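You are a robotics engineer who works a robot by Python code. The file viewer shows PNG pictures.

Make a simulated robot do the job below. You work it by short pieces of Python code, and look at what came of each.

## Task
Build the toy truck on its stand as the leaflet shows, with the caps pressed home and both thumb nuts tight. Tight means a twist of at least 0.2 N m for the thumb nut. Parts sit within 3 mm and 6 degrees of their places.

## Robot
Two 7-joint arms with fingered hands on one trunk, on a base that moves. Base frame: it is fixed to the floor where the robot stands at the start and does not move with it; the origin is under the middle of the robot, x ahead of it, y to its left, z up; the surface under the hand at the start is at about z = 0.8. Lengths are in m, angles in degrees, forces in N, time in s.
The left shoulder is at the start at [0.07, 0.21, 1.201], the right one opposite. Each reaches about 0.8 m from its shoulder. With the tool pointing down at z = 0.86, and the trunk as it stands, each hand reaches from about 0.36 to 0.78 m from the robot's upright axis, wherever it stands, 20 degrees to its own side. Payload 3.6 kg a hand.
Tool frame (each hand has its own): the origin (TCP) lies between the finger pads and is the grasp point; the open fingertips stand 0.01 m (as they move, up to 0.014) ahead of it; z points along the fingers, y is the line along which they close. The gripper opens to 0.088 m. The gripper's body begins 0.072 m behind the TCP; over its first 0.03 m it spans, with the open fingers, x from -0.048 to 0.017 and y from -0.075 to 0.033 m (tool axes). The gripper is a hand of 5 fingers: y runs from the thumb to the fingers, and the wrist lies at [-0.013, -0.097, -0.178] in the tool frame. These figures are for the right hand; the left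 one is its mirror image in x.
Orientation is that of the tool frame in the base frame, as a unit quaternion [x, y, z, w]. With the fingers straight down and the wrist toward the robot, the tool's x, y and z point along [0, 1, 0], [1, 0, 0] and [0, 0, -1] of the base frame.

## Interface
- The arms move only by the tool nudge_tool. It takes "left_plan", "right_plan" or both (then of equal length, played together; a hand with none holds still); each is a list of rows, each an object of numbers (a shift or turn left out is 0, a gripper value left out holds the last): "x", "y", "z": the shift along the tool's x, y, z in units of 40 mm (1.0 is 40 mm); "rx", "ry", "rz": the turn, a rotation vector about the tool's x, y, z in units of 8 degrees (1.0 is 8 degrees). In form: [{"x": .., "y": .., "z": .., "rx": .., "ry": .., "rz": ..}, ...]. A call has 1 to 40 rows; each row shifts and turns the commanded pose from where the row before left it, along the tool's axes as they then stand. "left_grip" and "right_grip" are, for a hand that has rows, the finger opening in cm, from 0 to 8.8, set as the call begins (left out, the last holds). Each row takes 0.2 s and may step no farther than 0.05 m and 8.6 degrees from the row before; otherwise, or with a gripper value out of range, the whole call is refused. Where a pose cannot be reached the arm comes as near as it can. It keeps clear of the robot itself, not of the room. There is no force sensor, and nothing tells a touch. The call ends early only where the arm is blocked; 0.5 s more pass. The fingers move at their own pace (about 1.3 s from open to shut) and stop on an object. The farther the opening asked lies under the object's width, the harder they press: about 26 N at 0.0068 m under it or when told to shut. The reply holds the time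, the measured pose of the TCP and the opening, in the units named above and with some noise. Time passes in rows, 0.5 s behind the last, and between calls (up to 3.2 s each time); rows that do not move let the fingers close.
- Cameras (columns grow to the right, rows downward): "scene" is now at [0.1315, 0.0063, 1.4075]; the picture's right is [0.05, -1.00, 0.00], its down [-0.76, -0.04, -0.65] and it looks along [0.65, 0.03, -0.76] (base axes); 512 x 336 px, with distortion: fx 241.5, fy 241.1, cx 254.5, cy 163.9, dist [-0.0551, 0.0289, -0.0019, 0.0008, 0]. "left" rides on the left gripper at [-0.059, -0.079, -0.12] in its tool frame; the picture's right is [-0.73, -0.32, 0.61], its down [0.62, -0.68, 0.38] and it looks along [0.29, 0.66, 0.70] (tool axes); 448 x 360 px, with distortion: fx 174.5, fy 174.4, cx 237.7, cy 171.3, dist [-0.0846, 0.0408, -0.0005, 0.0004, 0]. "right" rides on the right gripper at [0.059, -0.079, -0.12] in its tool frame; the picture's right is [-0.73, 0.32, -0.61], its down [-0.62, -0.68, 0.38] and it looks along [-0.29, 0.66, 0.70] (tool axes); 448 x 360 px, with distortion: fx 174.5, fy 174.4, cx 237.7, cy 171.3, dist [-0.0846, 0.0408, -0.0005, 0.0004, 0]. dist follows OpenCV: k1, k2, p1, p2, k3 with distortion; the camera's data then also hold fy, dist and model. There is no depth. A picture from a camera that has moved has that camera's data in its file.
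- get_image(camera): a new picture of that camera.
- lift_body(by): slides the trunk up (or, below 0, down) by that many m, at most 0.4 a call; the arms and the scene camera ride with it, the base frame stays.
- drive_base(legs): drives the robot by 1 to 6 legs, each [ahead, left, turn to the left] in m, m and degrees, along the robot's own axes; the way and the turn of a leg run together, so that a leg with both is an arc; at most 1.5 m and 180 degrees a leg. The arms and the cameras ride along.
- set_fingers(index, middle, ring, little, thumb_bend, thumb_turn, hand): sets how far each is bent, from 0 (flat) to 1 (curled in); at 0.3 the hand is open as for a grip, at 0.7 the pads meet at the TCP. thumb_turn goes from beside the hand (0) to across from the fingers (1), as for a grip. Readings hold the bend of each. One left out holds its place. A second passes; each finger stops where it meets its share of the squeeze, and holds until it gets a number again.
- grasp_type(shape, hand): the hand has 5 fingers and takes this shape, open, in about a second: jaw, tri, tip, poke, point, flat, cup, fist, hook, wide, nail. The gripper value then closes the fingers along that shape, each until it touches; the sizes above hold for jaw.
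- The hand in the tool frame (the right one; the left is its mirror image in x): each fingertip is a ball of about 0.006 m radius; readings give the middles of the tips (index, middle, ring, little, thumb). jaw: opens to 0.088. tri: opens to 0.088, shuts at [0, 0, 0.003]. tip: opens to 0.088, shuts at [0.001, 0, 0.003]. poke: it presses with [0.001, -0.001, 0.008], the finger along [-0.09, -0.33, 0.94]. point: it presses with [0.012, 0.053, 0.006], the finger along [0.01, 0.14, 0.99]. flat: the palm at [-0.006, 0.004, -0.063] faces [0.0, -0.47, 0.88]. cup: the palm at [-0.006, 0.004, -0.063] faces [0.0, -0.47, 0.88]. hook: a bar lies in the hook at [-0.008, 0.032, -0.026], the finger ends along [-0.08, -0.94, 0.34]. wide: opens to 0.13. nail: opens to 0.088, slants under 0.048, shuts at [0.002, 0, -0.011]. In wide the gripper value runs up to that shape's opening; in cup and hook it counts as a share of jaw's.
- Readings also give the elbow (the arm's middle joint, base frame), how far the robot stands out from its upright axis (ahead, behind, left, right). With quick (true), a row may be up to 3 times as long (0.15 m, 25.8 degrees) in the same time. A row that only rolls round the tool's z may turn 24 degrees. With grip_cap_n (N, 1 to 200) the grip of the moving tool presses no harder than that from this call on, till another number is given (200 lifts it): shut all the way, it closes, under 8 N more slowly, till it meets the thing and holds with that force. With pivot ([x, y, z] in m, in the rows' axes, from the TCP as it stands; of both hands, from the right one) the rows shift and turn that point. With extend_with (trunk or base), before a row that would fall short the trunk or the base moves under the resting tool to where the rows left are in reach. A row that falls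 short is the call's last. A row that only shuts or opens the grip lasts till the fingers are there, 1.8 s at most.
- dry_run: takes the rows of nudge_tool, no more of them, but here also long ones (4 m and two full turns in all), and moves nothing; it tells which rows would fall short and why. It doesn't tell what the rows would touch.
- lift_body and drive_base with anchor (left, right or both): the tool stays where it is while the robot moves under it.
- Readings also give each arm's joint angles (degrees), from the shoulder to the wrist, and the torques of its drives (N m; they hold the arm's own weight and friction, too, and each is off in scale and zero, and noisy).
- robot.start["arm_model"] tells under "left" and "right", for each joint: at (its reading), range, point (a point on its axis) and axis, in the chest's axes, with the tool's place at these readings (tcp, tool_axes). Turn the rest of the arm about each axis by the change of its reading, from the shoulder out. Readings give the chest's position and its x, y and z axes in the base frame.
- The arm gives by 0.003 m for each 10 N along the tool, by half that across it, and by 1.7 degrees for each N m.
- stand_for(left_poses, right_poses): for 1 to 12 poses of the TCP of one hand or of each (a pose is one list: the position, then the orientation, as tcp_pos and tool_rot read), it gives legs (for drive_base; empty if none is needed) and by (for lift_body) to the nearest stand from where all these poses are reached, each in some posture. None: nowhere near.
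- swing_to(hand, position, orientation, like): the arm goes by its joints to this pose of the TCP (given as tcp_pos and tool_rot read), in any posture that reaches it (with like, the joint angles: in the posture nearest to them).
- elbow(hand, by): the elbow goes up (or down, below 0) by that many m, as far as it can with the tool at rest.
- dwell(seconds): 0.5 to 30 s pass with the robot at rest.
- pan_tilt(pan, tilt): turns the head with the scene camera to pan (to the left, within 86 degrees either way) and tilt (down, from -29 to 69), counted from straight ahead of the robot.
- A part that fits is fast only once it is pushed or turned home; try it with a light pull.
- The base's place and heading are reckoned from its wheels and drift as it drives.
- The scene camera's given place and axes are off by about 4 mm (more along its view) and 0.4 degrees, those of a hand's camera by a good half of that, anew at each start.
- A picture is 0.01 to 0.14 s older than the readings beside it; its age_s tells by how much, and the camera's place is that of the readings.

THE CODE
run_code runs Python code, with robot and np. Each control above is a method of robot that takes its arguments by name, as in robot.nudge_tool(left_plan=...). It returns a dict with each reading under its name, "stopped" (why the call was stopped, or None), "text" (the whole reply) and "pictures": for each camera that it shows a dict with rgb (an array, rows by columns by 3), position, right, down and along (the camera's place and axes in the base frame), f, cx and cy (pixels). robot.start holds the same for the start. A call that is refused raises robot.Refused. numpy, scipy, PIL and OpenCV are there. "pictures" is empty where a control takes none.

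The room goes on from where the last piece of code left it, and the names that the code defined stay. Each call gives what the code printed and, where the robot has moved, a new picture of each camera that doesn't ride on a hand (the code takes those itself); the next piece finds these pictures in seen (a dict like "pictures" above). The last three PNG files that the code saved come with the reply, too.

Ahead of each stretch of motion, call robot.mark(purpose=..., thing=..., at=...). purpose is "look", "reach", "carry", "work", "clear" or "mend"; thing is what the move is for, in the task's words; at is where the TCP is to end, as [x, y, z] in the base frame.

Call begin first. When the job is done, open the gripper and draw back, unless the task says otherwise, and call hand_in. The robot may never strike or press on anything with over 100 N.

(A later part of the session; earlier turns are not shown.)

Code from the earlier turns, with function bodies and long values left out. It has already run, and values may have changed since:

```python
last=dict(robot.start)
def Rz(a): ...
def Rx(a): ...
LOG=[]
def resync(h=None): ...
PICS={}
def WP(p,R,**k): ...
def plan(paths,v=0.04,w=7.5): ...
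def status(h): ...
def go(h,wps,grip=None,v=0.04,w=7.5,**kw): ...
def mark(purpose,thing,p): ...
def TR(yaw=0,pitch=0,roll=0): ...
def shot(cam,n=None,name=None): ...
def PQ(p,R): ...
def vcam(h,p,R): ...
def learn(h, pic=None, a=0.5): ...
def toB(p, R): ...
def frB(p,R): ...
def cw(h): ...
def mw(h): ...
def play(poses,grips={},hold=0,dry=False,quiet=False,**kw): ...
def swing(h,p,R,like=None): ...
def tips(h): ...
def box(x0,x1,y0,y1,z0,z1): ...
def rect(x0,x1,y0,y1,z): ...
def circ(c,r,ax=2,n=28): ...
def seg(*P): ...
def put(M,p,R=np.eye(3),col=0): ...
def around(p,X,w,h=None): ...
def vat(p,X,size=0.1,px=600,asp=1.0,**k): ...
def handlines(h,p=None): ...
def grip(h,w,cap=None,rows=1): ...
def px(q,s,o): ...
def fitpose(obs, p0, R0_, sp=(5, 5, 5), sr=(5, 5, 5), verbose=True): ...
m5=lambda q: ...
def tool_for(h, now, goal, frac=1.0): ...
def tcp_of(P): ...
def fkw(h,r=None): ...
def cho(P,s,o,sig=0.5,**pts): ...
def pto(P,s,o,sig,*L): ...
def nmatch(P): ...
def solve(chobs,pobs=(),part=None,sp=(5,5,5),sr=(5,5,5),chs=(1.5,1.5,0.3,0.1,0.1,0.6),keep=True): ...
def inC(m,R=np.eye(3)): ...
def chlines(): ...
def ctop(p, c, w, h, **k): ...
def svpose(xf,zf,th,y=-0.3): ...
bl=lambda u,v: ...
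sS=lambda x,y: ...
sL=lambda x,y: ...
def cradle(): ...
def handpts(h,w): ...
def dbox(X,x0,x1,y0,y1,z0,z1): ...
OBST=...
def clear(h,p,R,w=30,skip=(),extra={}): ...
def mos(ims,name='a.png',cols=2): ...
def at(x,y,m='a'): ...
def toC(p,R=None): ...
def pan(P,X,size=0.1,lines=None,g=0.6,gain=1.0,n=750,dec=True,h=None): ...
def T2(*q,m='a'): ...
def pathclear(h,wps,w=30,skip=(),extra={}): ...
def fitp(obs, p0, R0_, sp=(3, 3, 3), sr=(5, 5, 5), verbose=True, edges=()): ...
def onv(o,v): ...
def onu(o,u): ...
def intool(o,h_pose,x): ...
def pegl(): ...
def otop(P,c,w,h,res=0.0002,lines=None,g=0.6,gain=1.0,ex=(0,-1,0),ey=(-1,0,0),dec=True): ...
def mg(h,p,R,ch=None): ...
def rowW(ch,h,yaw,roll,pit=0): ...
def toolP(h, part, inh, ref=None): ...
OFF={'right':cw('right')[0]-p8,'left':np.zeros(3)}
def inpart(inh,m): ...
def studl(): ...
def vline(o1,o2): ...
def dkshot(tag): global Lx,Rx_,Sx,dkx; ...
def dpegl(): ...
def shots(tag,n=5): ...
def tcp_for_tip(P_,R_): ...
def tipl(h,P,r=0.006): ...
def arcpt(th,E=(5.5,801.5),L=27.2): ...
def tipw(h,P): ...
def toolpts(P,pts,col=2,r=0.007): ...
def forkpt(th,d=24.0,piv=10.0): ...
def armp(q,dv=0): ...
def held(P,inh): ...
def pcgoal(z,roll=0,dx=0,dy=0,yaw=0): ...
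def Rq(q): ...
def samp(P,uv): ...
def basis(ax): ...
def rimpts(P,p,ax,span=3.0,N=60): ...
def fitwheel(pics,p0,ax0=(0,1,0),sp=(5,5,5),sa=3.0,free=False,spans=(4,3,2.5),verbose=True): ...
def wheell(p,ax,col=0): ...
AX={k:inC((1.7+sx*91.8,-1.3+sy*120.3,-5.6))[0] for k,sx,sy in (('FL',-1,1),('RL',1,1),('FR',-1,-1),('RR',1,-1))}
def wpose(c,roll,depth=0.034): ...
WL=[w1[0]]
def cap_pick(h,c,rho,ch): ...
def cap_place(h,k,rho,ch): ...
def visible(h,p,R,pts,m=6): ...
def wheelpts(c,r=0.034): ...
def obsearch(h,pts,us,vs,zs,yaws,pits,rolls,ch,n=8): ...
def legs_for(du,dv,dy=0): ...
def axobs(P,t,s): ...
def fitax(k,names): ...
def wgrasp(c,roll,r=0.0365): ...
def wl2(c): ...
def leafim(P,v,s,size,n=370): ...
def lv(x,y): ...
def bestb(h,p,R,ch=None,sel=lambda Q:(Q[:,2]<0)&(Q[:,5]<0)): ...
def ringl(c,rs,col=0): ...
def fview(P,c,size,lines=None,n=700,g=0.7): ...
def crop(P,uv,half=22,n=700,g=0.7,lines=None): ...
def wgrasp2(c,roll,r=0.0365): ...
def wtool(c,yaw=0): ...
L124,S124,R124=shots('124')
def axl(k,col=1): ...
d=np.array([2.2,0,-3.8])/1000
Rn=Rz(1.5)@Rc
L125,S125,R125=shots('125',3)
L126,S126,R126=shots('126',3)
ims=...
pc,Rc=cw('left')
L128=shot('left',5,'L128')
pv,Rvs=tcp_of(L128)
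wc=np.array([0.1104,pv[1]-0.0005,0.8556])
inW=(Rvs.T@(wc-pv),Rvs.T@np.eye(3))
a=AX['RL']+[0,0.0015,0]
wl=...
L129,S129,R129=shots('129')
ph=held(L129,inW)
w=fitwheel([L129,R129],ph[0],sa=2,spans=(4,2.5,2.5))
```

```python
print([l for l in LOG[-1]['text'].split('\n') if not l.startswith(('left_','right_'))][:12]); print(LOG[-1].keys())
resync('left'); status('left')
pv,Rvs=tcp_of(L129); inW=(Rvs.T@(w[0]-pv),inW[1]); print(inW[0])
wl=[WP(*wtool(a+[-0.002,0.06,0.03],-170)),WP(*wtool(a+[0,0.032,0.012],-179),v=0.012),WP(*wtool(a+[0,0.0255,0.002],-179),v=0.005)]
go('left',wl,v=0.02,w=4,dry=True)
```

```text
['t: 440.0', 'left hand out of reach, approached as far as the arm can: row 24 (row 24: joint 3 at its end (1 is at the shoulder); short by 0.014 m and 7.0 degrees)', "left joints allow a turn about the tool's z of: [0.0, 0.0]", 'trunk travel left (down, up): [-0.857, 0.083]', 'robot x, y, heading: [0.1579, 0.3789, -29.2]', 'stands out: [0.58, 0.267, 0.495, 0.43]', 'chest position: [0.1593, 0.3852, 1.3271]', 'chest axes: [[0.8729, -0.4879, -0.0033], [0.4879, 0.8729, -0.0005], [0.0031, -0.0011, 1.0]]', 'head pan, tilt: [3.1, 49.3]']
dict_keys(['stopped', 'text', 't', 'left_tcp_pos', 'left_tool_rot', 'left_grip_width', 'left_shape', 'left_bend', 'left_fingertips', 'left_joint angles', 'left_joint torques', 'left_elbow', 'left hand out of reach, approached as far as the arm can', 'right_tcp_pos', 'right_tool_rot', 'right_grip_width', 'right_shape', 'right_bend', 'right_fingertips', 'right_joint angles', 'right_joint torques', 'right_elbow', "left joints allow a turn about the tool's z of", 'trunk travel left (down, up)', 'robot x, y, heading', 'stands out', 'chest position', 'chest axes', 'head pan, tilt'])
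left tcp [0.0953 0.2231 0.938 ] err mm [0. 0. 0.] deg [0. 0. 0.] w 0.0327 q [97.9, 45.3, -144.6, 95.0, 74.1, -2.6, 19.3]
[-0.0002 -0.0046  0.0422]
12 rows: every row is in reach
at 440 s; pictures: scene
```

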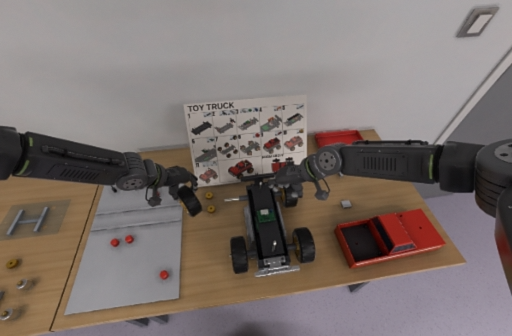

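```python
def upd(r):
    global last
    r=dict(r)
    for k in list(r):
        if 'out of reach' in k and not r.get('stopped'): r['stopped']=k+': '+str(r[k])
    last=dict(r); LOG.append({k:v for k,v in r.items() if k!='pictures'})
    if r.get('stopped'): print('STOPPED:',r['stopped'])
    return r
wl=[WP(*wtool(a+[-0.002,0.06,0.03],-170)),WP(*wtool(a+[0,0.033,0.012],-179),v=0.012),WP(*wtool(a+[0,0.027,0.002],-179),v=0.005)]
go('left',wl,v=0.02,w=4)
L130,S130,R130=shots('130'); tips('left')
ph=held(L130,inW); print('pred',np.round((ph[0]-a)*1000,1))
w=fitwheel([L130,R130],ph[0],sa=2,spans=(4,2.5,2.5)); print(np.round((w[0]-a)*1000,1))
mos([pan(L130,w[0],0.12,wheell(*w)+axl('RL'),n=700),pan(R130,a,0.05,None,n=700,g=0.5),pan(S130,a,0.07,wheell(*w)+axl('RL'),n=700,g=0.6),pan(R130,a,0.1,wheell(*w)+axl('RL'),n=700,g=0.5)],'a.png')
```

```text
left tcp [0.104  0.141  0.9065] err mm [-0.6  1.   0.4] deg [0. 0. 0.] w 0.0328 q [69.2, 37.1, -102.1, 70.1, 122.1, -37.7, -67.4]
tri 0.0328 bend [0.55, 0.56, 1.0, 1.0, 0.54, 1.0] tips [[-8.3, 21.5, 4.0], [8.4, 22.0, 3.9], [21.0, -4.0, -55.0], [31.2, -5.2, -59.7], [0.4, -28.2, 3.5]]
pred [ 1.2 27.4  2.1]
wheel [104.3 144.  863.7] ax [-0.002  1.     0.003] sd [0.3 0.2 0.6 0.4 0.3] n [49, 52] rms 0.81 
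[ 1.6 27.3  1.9]
at 443 s; pictures: scene, a.png
```

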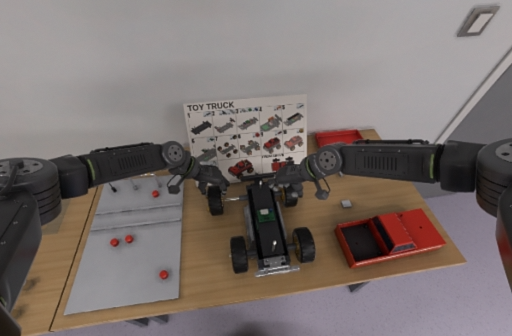

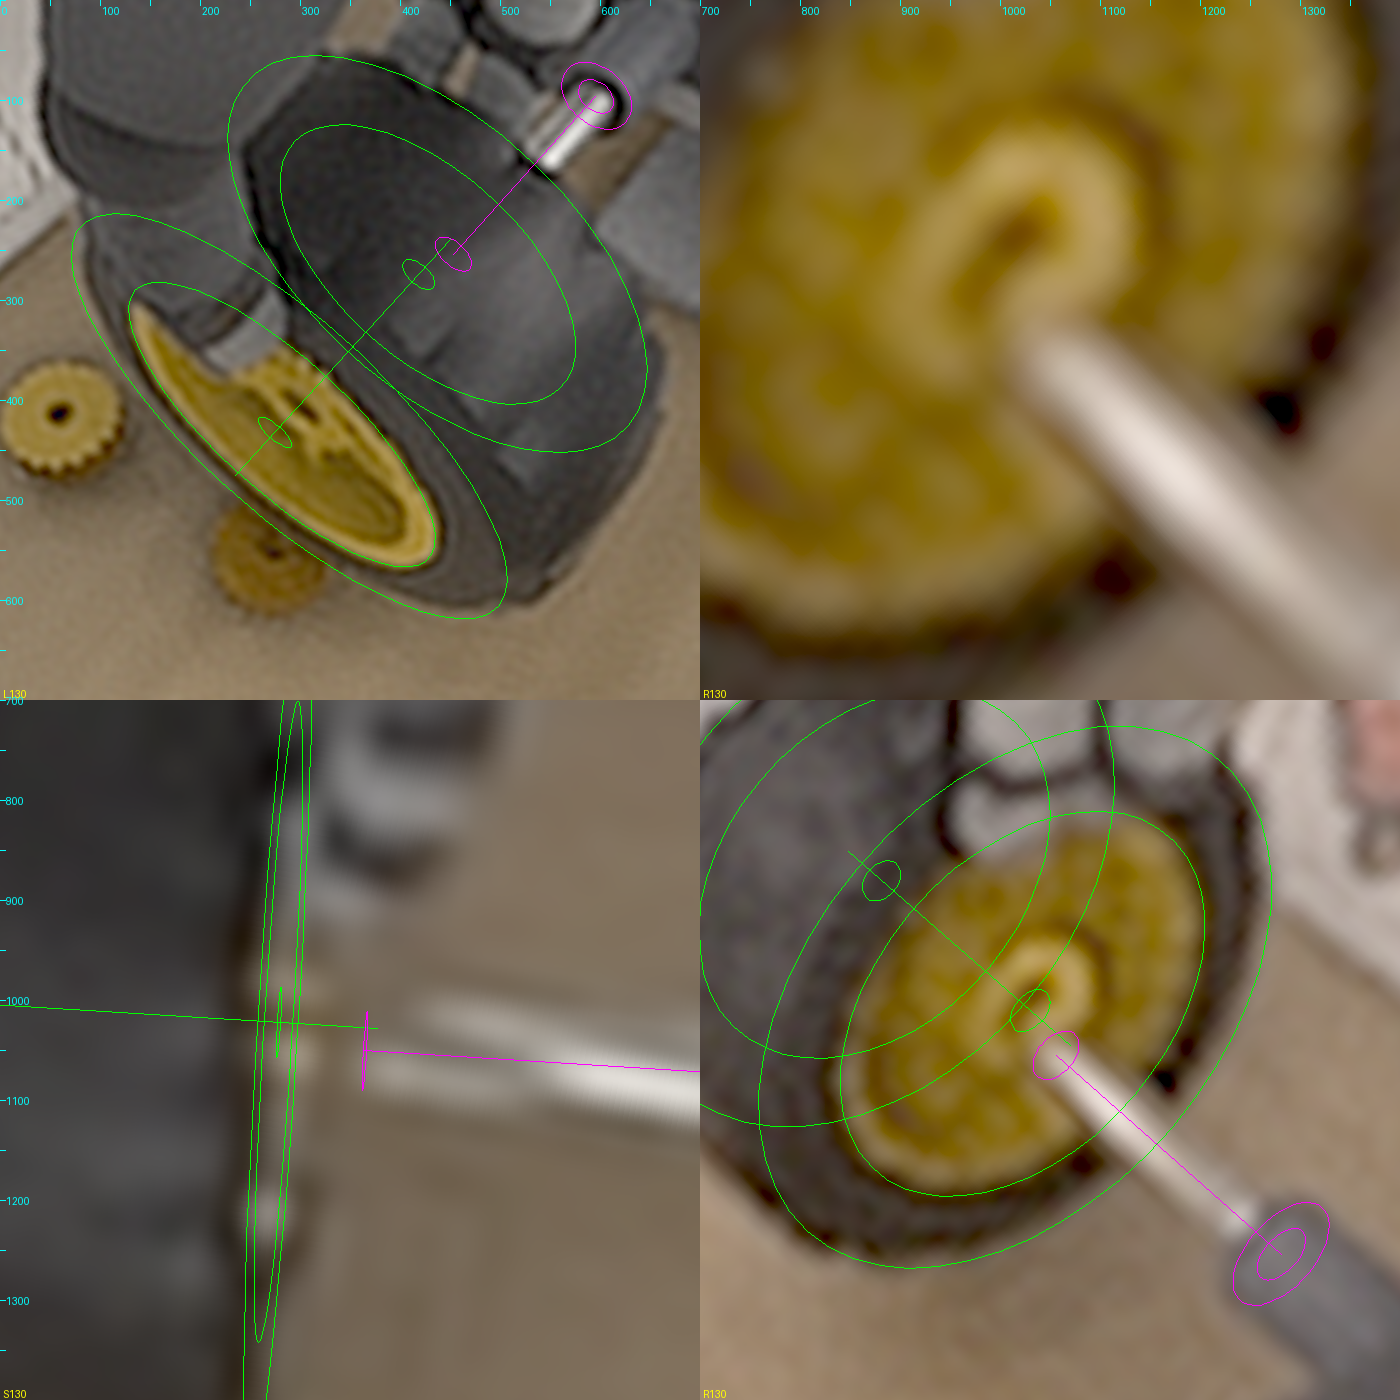

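```python
pc,Rc=cw('left')
pv,Rvs=tcp_of(L130); inW=(Rvs.T@(w[0]-pv),inW[1])
d=np.array([-2.2,0,-2.1])/1000
go('left',[WP(pc+d+[0,-0.003,0],Rc,v=0.002),WP(pc+d+[0,-0.015,0],Rc,v=0.003)])
L131,S131,R131=shots('131',3)
ph=held(L131,inW); print('pred',np.round((ph[0]-a)*1000,1))
w=fitwheel([L131,R131],ph[0],sa=3,spans=(4,2.5,2.5)); print(np.round((w[0]-a)*1000,1))
mos([pan(L131,w[0],0.12,wheell(*w)+axl('RL'),n=700),pan(R131,a-[0,0.01,0],0.05,None,n=700,g=0.5)],'a.png')
```

```text
left tcp [0.1025 0.1279 0.9031] err mm [ 0.1  3.  -0.9] deg [ 0.4 -0.   0. ] w 0.0338 q [69.4, 35.3, -102.7, 70.0, 120.7, -36.7, -65.1]
pred [-0.3 15.1 -0.9]
wheel [102.7 134.5 860.8] ax [-0.03   0.999  0.039] sd [0.3 0.2 0.5 0.4 0.4] n [50, 53] rms 0.98 
[-0.  17.8 -1. ]
at 445 s; pictures: scene, a.png
```

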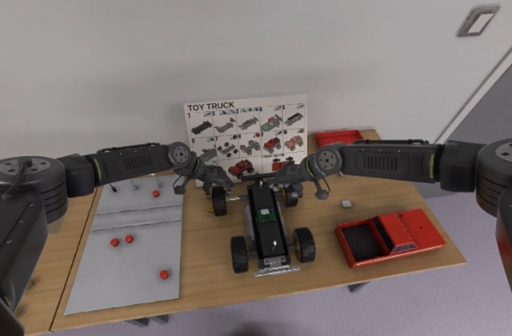

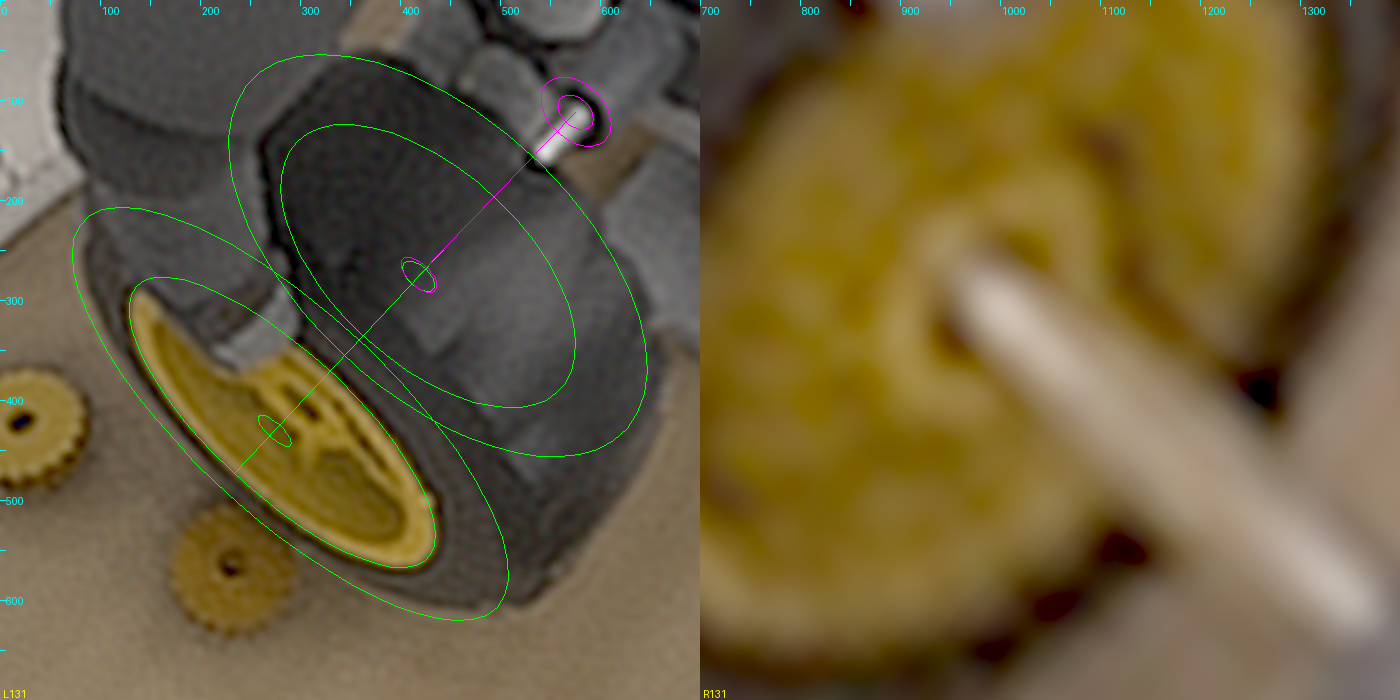

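```python
pc,Rc=cw('left')
mark('mend','wheel',pc+[0,-0.002,0.0017])
go('left',[WP(pc+[-0.0003,0.0055,0.0017],Rc,v=0.003),WP(pc+[-0.0003,-0.003,0.0017],Rc,v=0.002)])
L132,S132,R132=shots('132',3)
ph=held(L132,inW); print('pred',np.round((ph[0]-a)*1000,1))
w=fitwheel([L132,R132],ph[0],sa=3,spans=(4,2.5,2.5)); print(np.round((w[0]-a)*1000,1))
mos([pan(L132,w[0],0.12,wheell(*w)+axl('RL'),n=700),pan(R132,a-[0,0.01,0],0.05,None,n=700,g=0.5)],'a.png')
```

```text
left tcp [0.1018 0.1261 0.9051] err mm [-0.3  4.2 -0.6] deg [0.6 0.1 0. ] w 0.0339 q [69.6, 35.1, -102.9, 70.2, 120.2, -36.6, -64.2]
pred [-1.2 13.3  0.4]
wheel [102.6 134.1 861.8] ax [-0.03   0.997  0.071] sd [0.3 0.2 0.5 0.4 0.4] n [51, 53] rms 1.04 
[-0.1 17.4  0. ]
at 447 s; pictures: scene, a.png
```

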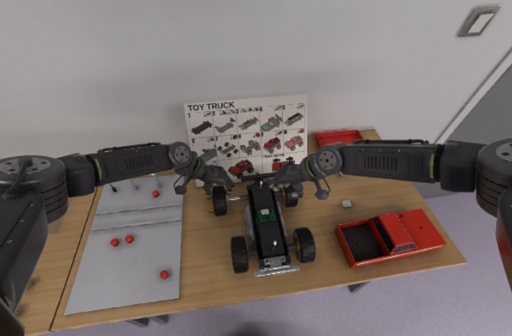

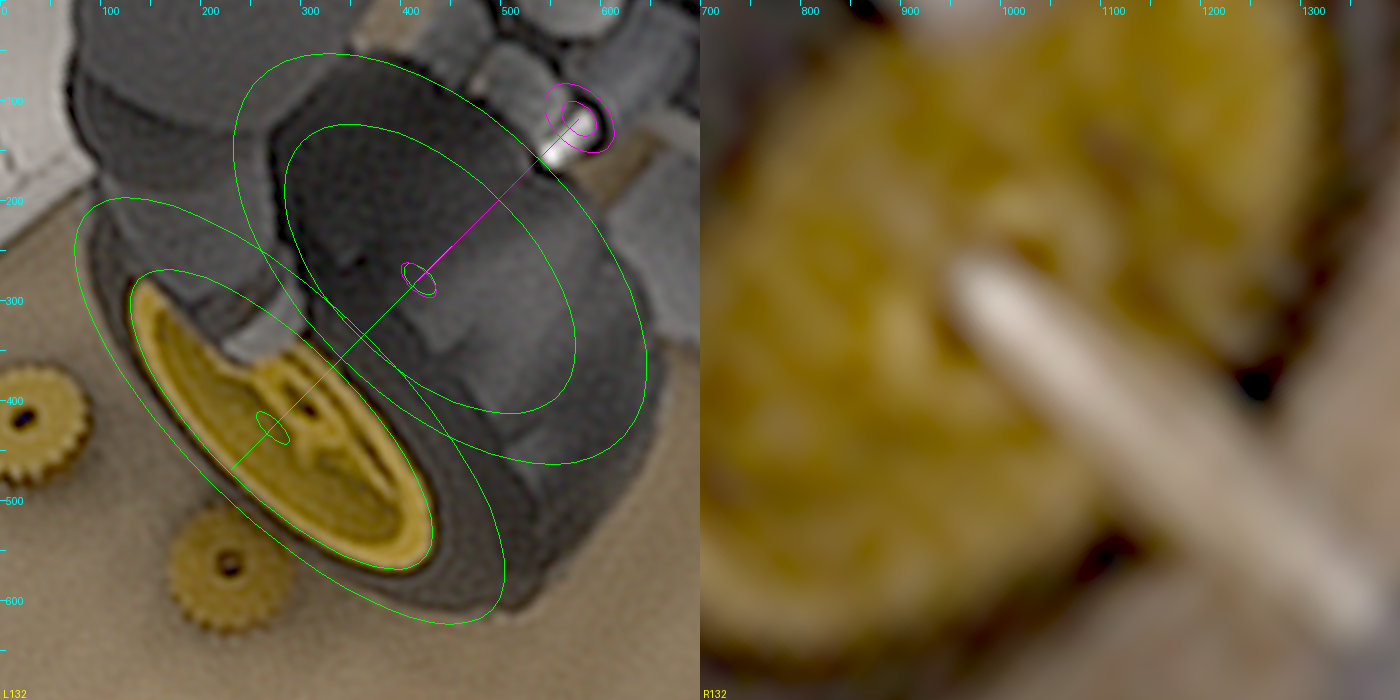

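```python
pc,Rc=cw('left')
go('left',[WP(pc+[0,0.0115,0],Rc,v=0.004)])
L133,S133,R133=shots('133',8)
ph=held(L133,inW); print('pred',np.round((ph[0]-a)*1000,1))
w=fitwheel([L133,R133],ph[0],sa=3,spans=(4,2.5,2.5)); print(np.round((w[0]-a)*1000,1),'hub',np.round((w[0]-0.0215*w[1]-a)*1000,1))
hub=w[0]-0.0215*w[1]
mos([pan(L133,w[0],0.12,wheell(*w)+axl('RL'),n=700),pan(R133,a,0.04,None,n=700,g=0.7),pan(S133,a,0.05,None,n=700,g=0.6),pan(R133,a,0.04,ringl(hub,(0.0045,0.0103))+axl('RL'),n=700,g=0.7)],'a.png')
print(fitax('RL',['L93','L94','L97','L104','L108','L109','L111','L112','S112','R112','R122','S122','R124','S124','L124','L125','L129','R129','S129','L117','L113','R113']))
```

```text
left tcp [0.1013 0.1347 0.9068] err mm [-0.7  1.2  1.1] deg [-0.1  0.   0. ] w 0.0332 q [69.9, 36.5, -103.3, 70.8, 122.1, -36.6, -66.4]
pred [-1.  20.9  2.2]
wheel [103.3 139.3 864.5] ax [0.04  0.999 0.021] sd [0.2 0.2 0.5 0.3 0.4] n [46, 53] rms 0.83 
[ 0.6 22.6  2.7] hub [-0.2  1.1  2.2]
RL [103.  115.2 861.7] [1.58 2.52] {'L93': -0.1, 'L94': 0.2, 'L97': 0.1, 'L104': 0.2, 'L108': 0.2, 'L109': -0.1, 'L111': -0.1, 'S112': -0.5, 'R112': 1.8, 'R122': 1.0, 'S122': -0.4, 'R124': 0.6, 'S124': -0.0, 'L129': -1.2, 'R129': 0.4, 'S129': -0.7, 'L113': 0.6, 'R113': 1.2}
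[0.103  0.1152 0.8617]
at 448 s; pictures: scene, a.png
```

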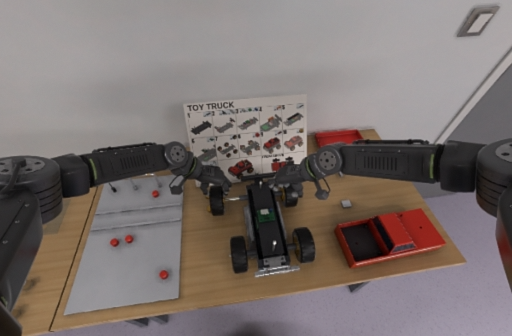

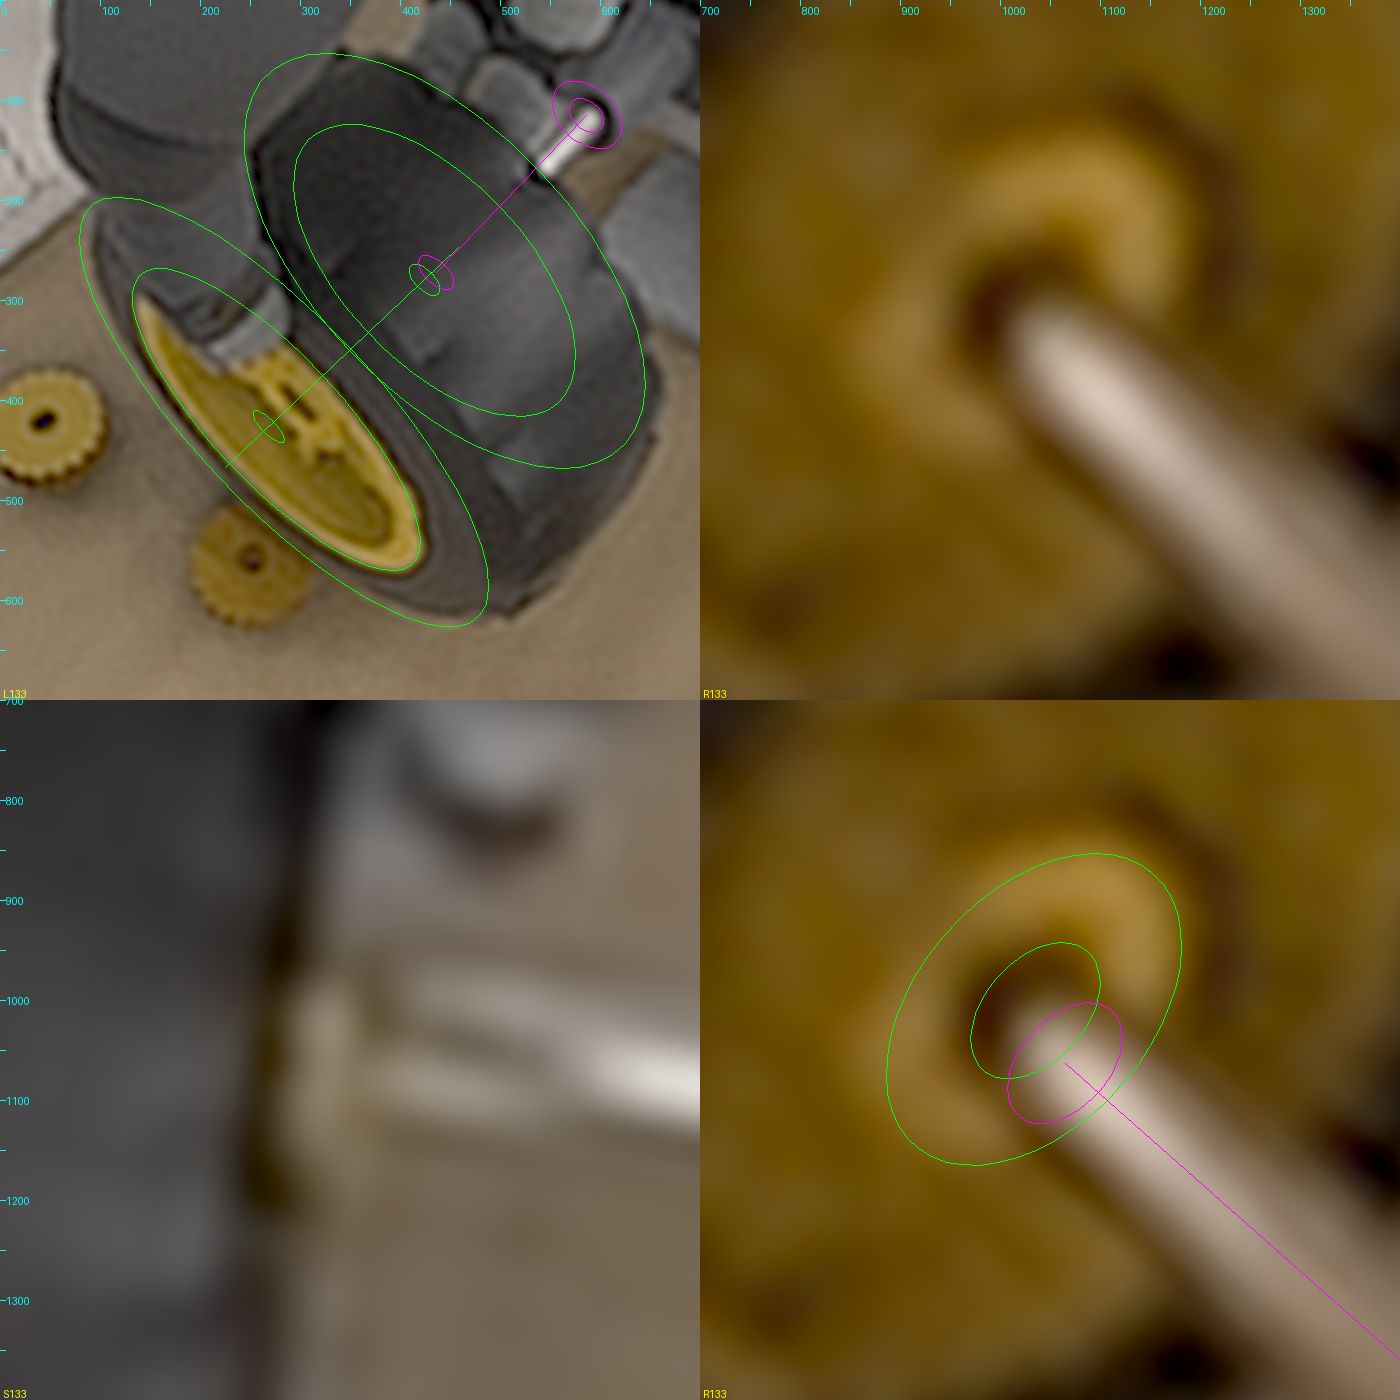

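```python
pc,Rc=cw('left')
pv,Rvs=tcp_of(L133); inW=(Rvs.T@(w[0]-pv),inW[1])
dR=Rz(1.4)@Rx(-0.8); off=pc-pv
pn=hub+dR@(pv-hub)+off+np.array([0.0001,0,-0.0009])
mark('carry','wheel',pn-[0,0.05,0])
go('left',[WP(pn+[0,-0.001,0],dR@Rc,v=0.002),WP(pn+[0,-0.008,0],dR@Rc,v=0.002)])
L134,S134,R134=shots('134',5)
ph=held(L134,inW); print('pred',np.round((ph[0]-a)*1000,1))
w=fitwheel([L134,R134],ph[0],sa=3,spans=(4,2.5,2.5)); print(np.round((w[0]-a)*1000,1),'hub',np.round((w[0]-0.0215*w[1]-a)*1000,1))
hub=w[0]-0.0215*w[1]
mos([pan(L134,w[0],0.12,wheell(*w)+axl('RL'),n=700),pan(R134,a,0.04,None,n=700,g=0.7)],'a.png')
```

```text
left tcp [0.1009 0.1295 0.904 ] err mm [-0.8  3.5 -0.6] deg [ 0.1 -0.1 -0.1] w 0.0322 q [69.5, 36.2, -103.2, 71.0, 121.7, -35.0, -64.9]
pred [ 0.6 17.2  0.6]
wheel [101.7 135.  861.4] ax [-0.041  0.999  0.035] sd [0.3 0.2 0.5 0.4 0.4] n [50, 54] rms 0.97 
[-1.  18.3 -0.4] hub [-0.2 -3.2 -1.2]
at 449 s; pictures: scene, a.png
```

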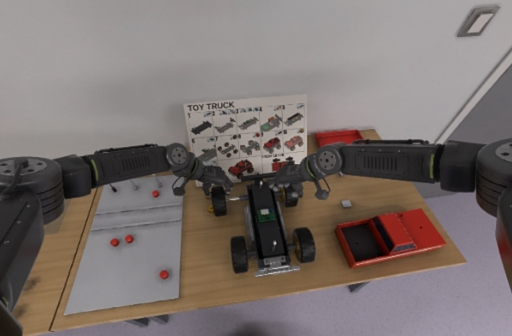

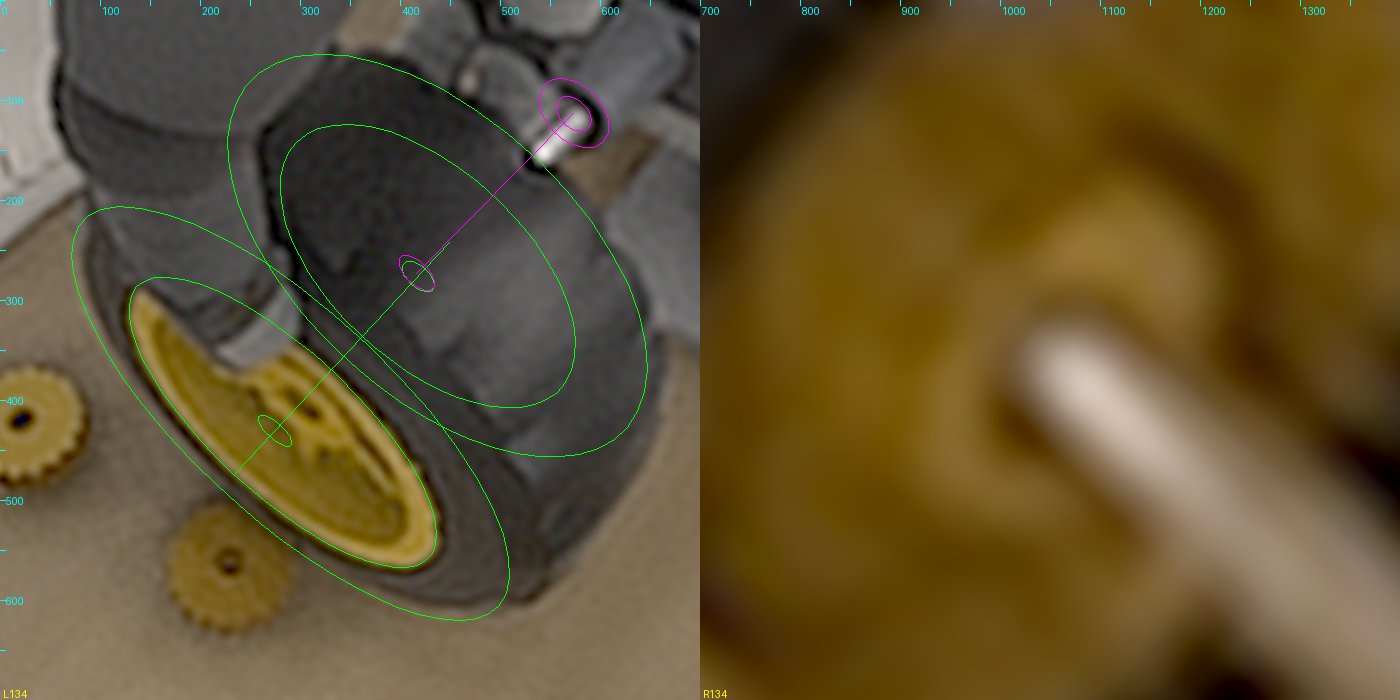

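```python
pc,Rc=cw('left')
mark('mend','wheel',pc+[0,0.012,0])
go('left',[WP(pc+[0,0.012,0],Rc,v=0.004)])
L135,S135,R135=shots('135',8)
w=fitwheel([L135,R135],held(L135,inW)[0],sa=3,spans=(4,2.5,2.5)); print(np.round((w[0]-a)*1000,1),'hub',np.round((w[0]-0.0215*w[1]-a)*1000,1))
ims=[pan(PICS[n_],a-[0,0.022,0],0.06,axl('RL') if ov else None,n=370,g=0.7) for n_ in ('L112','L113','L129','L118','R129','R122','L135','S129') for ov in (0,1)]
mos(ims,'a.png',cols=4)
print({n_:np.round(PICS[n_]['position'],2) for n_ in ('L112','L113','L129','L118','R129','L135','S129')})
```

```text
left tcp [0.101  0.1387 0.9056] err mm [-0.8  0.7  1. ] deg [ 0.  -0.1 -0.1] w 0.0324 q [68.9, 37.8, -102.2, 71.6, 122.0, -35.7, -66.3]
wheel [101.2 143.2 862. ] ax [-0.043  0.999  0.005] sd [0.3 0.2 0.5 0.4 0.4] n [50, 52] rms 0.84 
[-1.5 26.5  0.2] hub [-0.6  5.   0.1]
{'L112': array([0.04, 0.39, 1.03]), 'L113': array([0.04, 0.35, 1.04]), 'L129': array([0.  , 0.26, 1.05]), 'L118': array([0.02, 0.46, 0.99]), 'R129': array([-0.05, -0.1 ,  1.08]), 'L135': array([0.04, 0.22, 1.02]), 'S129': array([-0.33,  0.09,  1.54])}
at 450 s; pictures: scene, a.png
```

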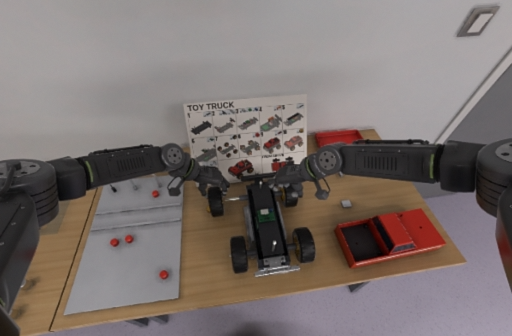

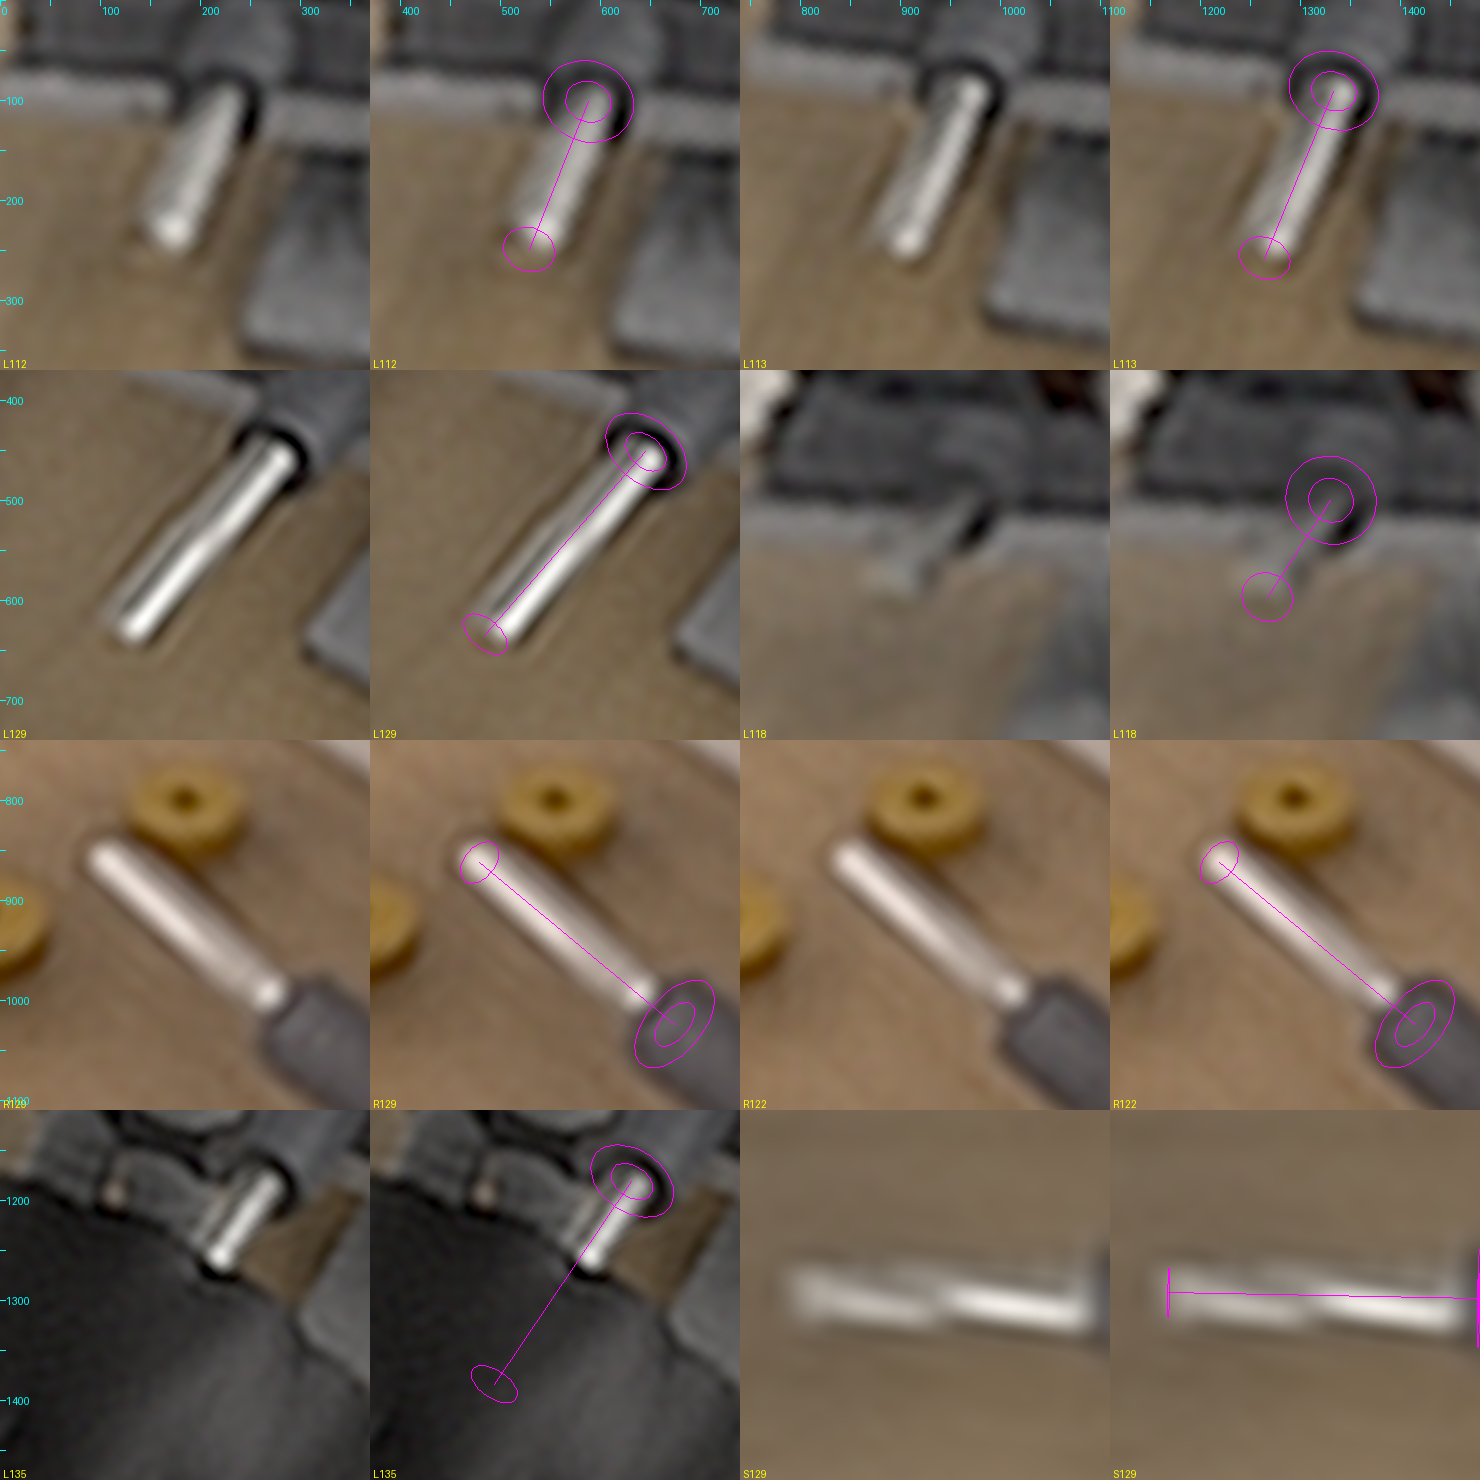

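```python
pc,Rc=cw('left')
pv,Rvs=tcp_of(L135); inW=(Rvs.T@(w[0]-pv),inW[1]); hub=w[0]-0.0215*w[1]
dR=Rz(-1.8); off=pc-pv
pn=hub+dR@(pv-hub)+off+np.array([0.0005,0,0.0007])
mark('carry','wheel',pn-[0,0.055,0])
P_=[(pn+[0,-0.002*k,0],dR@Rc) for k in (0.5,1.5,2.5,3.5,4.5)]
for k in range(8):
    t=np.radians(90+45*k); P_.append((pn+[0.0013*np.cos(t),-0.0098-0.0003*k,0.0013*np.sin(t)],dR@Rc))
P_.append((pn+[0,-0.0125,0],dR@Rc))
play({'left':P_})
L136,S136,R136=shots('136',5)
ph=held(L136,inW); print('pred',np.round((ph[0]-a)*1000,1))
w=fitwheel([L136,R136],ph[0],sa=3,spans=(4,2.5,2.5)); print(np.round((w[0]-a)*1000,1),'hub',np.round((w[0]-0.0215*w[1]-a)*1000,1))
mos([pan(L136,w[0],0.12,wheell(*w)+axl('RL'),n=700),pan(R136,a,0.04,None,n=700,g=0.7)],'a.png')
```

```text
left tcp [0.1012 0.1289 0.9045] err mm [-1.7  3.4 -0.8] deg [0.2 0.  0.1] w 0.0325 q [68.5, 35.7, -101.4, 69.8, 121.5, -37.2, -66.9]
pred [-0.5 16.1 -0.7]
wheel [103.  134.2 860.7] ax [-0.019  0.999  0.041] sd [0.3 0.2 0.5 0.4 0.4] n [51, 55] rms 1.04 
[ 0.3 17.5 -1.1] hub [ 0.7 -4.  -1.9]
at 454 s; pictures: scene, a.png
```

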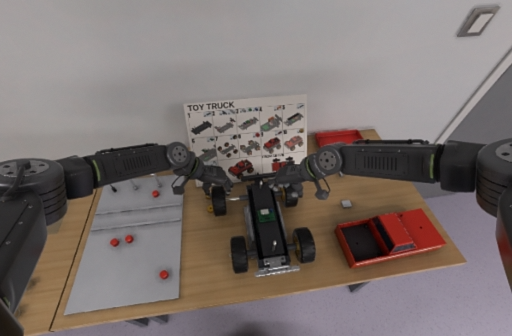

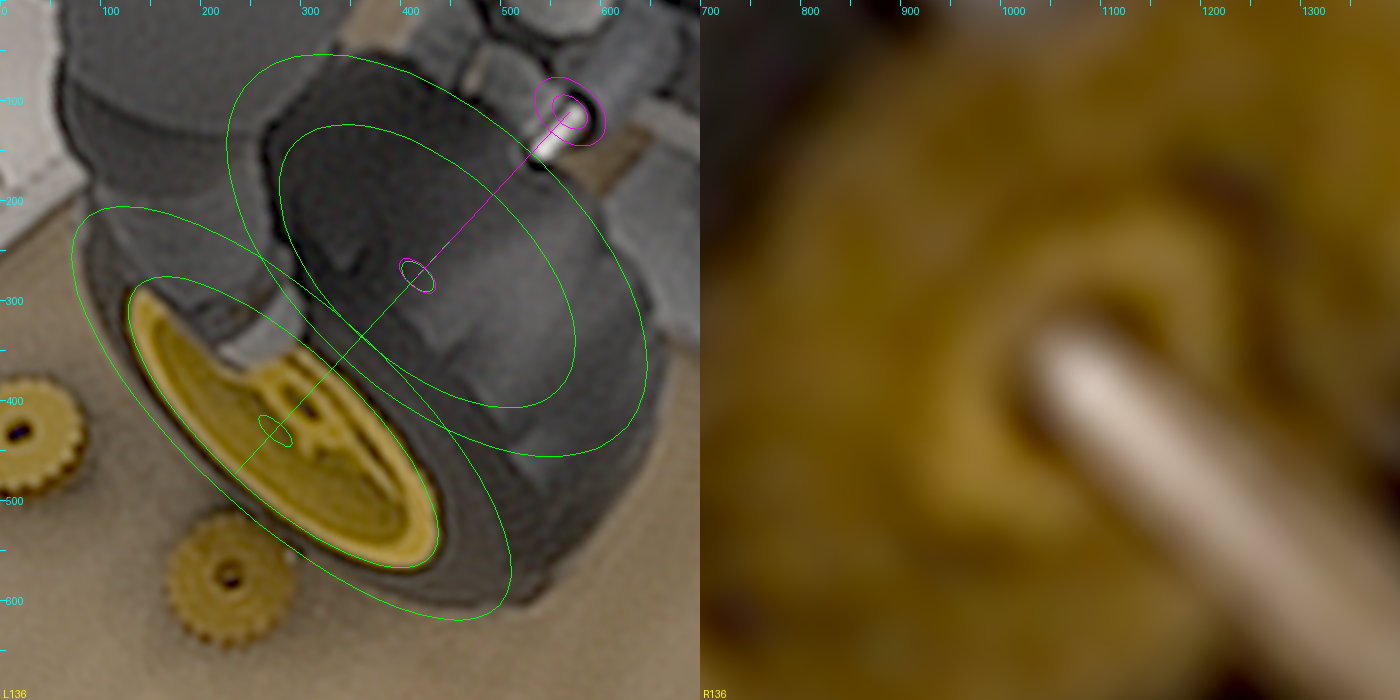

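```python
pc,Rc=cw('left')
d=np.array([0.0004,0,-0.0022])
go('left',[WP(pc+d*0.5+[0,0.0045,0],Rc,v=0.003),WP(pc+d+[0,0.005,0],Rc,v=0.001),WP(pc+d+[0,-0.0015,0],Rc,v=0.002)])
L137,S137,R137=shots('137',5)
ph=held(L137,inW); print('pred',np.round((ph[0]-a)*1000,1))
w=fitwheel([L137,R137],ph[0],sa=3,spans=(4,2.5,2.5)); print(np.round((w[0]-a)*1000,1),'hub',np.round((w[0]-0.0215*w[1]-a)*1000,1))
mos([pan(L137,w[0],0.12,wheell(*w)+axl('RL'),n=700),pan(R137,a,0.04,None,n=700,g=0.7)],'a.png')
for n_ in ('L130','L131','L132','L133','L134','L135','L136','L137'): print(n_,PICS[n_]['read']['left_joint torques'])
```

```text
left tcp [0.1026 0.1256 0.9044] err mm [-0.6  1.6  1.3] deg [0.  0.  0.1] w 0.0331 q [68.7, 35.0, -102.3, 68.8, 123.1, -36.8, -68.1]
pred [ 0.2 12.7 -1.9]
wheel [103.1 129.6 860.6] ax [0.003 1.    0.007] sd [0.3 0.2 0.5 0.4 0.4] n [49, 51] rms 0.8 
[ 0.4 12.9 -1.2] hub [ 0.3 -8.6 -1.3]
L130 [13.85, 1.29, 5.67, 0.04, 0.39, 0.07, -0.06]
L131 [15.55, -1.49, 6.42, 1.3, 0.82, 0.55, 0.05]
L132 [16.19, -2.77, 7.28, 2.22, 1.11, 0.79, 0.07]
L133 [13.78, 1.73, 5.26, 0.05, 0.39, 0.11, -0.07]
L134 [14.81, -0.82, 5.93, 1.45, 0.63, 0.46, 0.0]
L135 [13.19, 2.35, 5.34, 0.55, 0.22, 0.05, -0.1]
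L136 [15.0, -0.13, 5.99, 2.01, 0.74, 0.42, 0.06]
L137 [14.07, 1.87, 5.45, 0.87, 0.33, 0.19, 0.0]
at 456 s; pictures: scene, a.png
```

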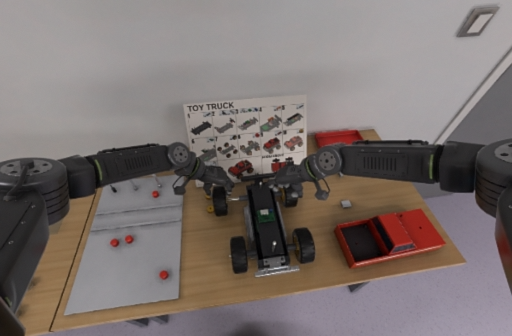

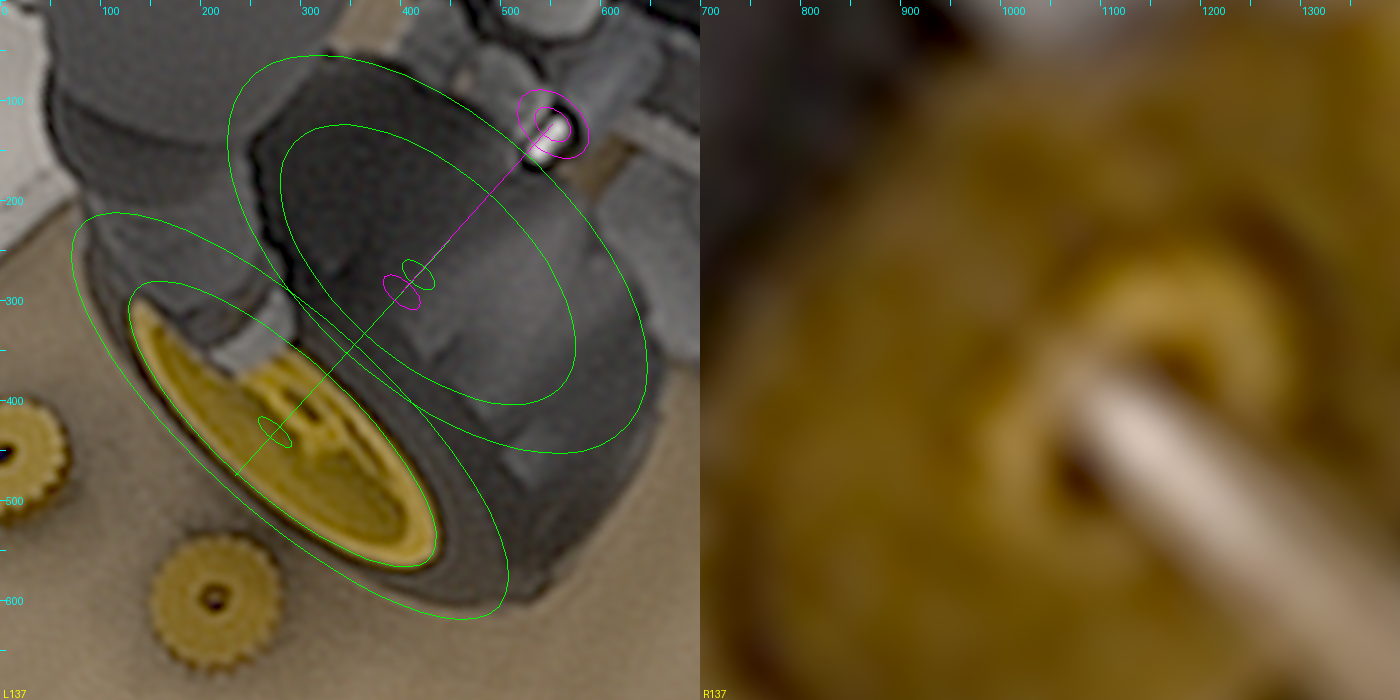

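```python
pc,Rc=cw('left')
go('left',[WP(pc+[0,-0.034,0.0],Rc,v=0.008),WP(pc+[0,-0.0425,0.0],Rc,v=0.004)])
L138,S138,R138=shots('138',5)
ph=held(L138,inW); print('pred',np.round((ph[0]-a)*1000,1))
w=fitwheel([L138,R138],ph[0],sa=3,spans=(4,2.5,2.5)); print(np.round((w[0]-a)*1000,1))
mos([pan(L138,w[0],0.12,wheell(*w)+axl('RL'),n=700),pan(S138,a-[0,0.035,0],0.11,axl('RL'),n=700,g=0.6),pan(R138,a-[0,0.05,0],0.08,None,n=700,g=0.7)],'a.png')
```

```text
left tcp [0.1037 0.0842 0.9034] err mm [0.4 2.7 0.3] deg [ 0.1  0.1 -0. ] w 0.0335 q [68.9, 28.9, -102.3, 65.4, 121.0, -36.0, -63.9]
pred [  0.6 -28.7  -1.9]
wheel [103.2  88.3 859.3] ax [-0.009  1.     0.008] sd [0.3 0.2 0.5 0.4 0.3] n [52, 42] rms 1.01 
[  0.5 -28.4  -2.5]
at 457 s; pictures: scene, a.png
```

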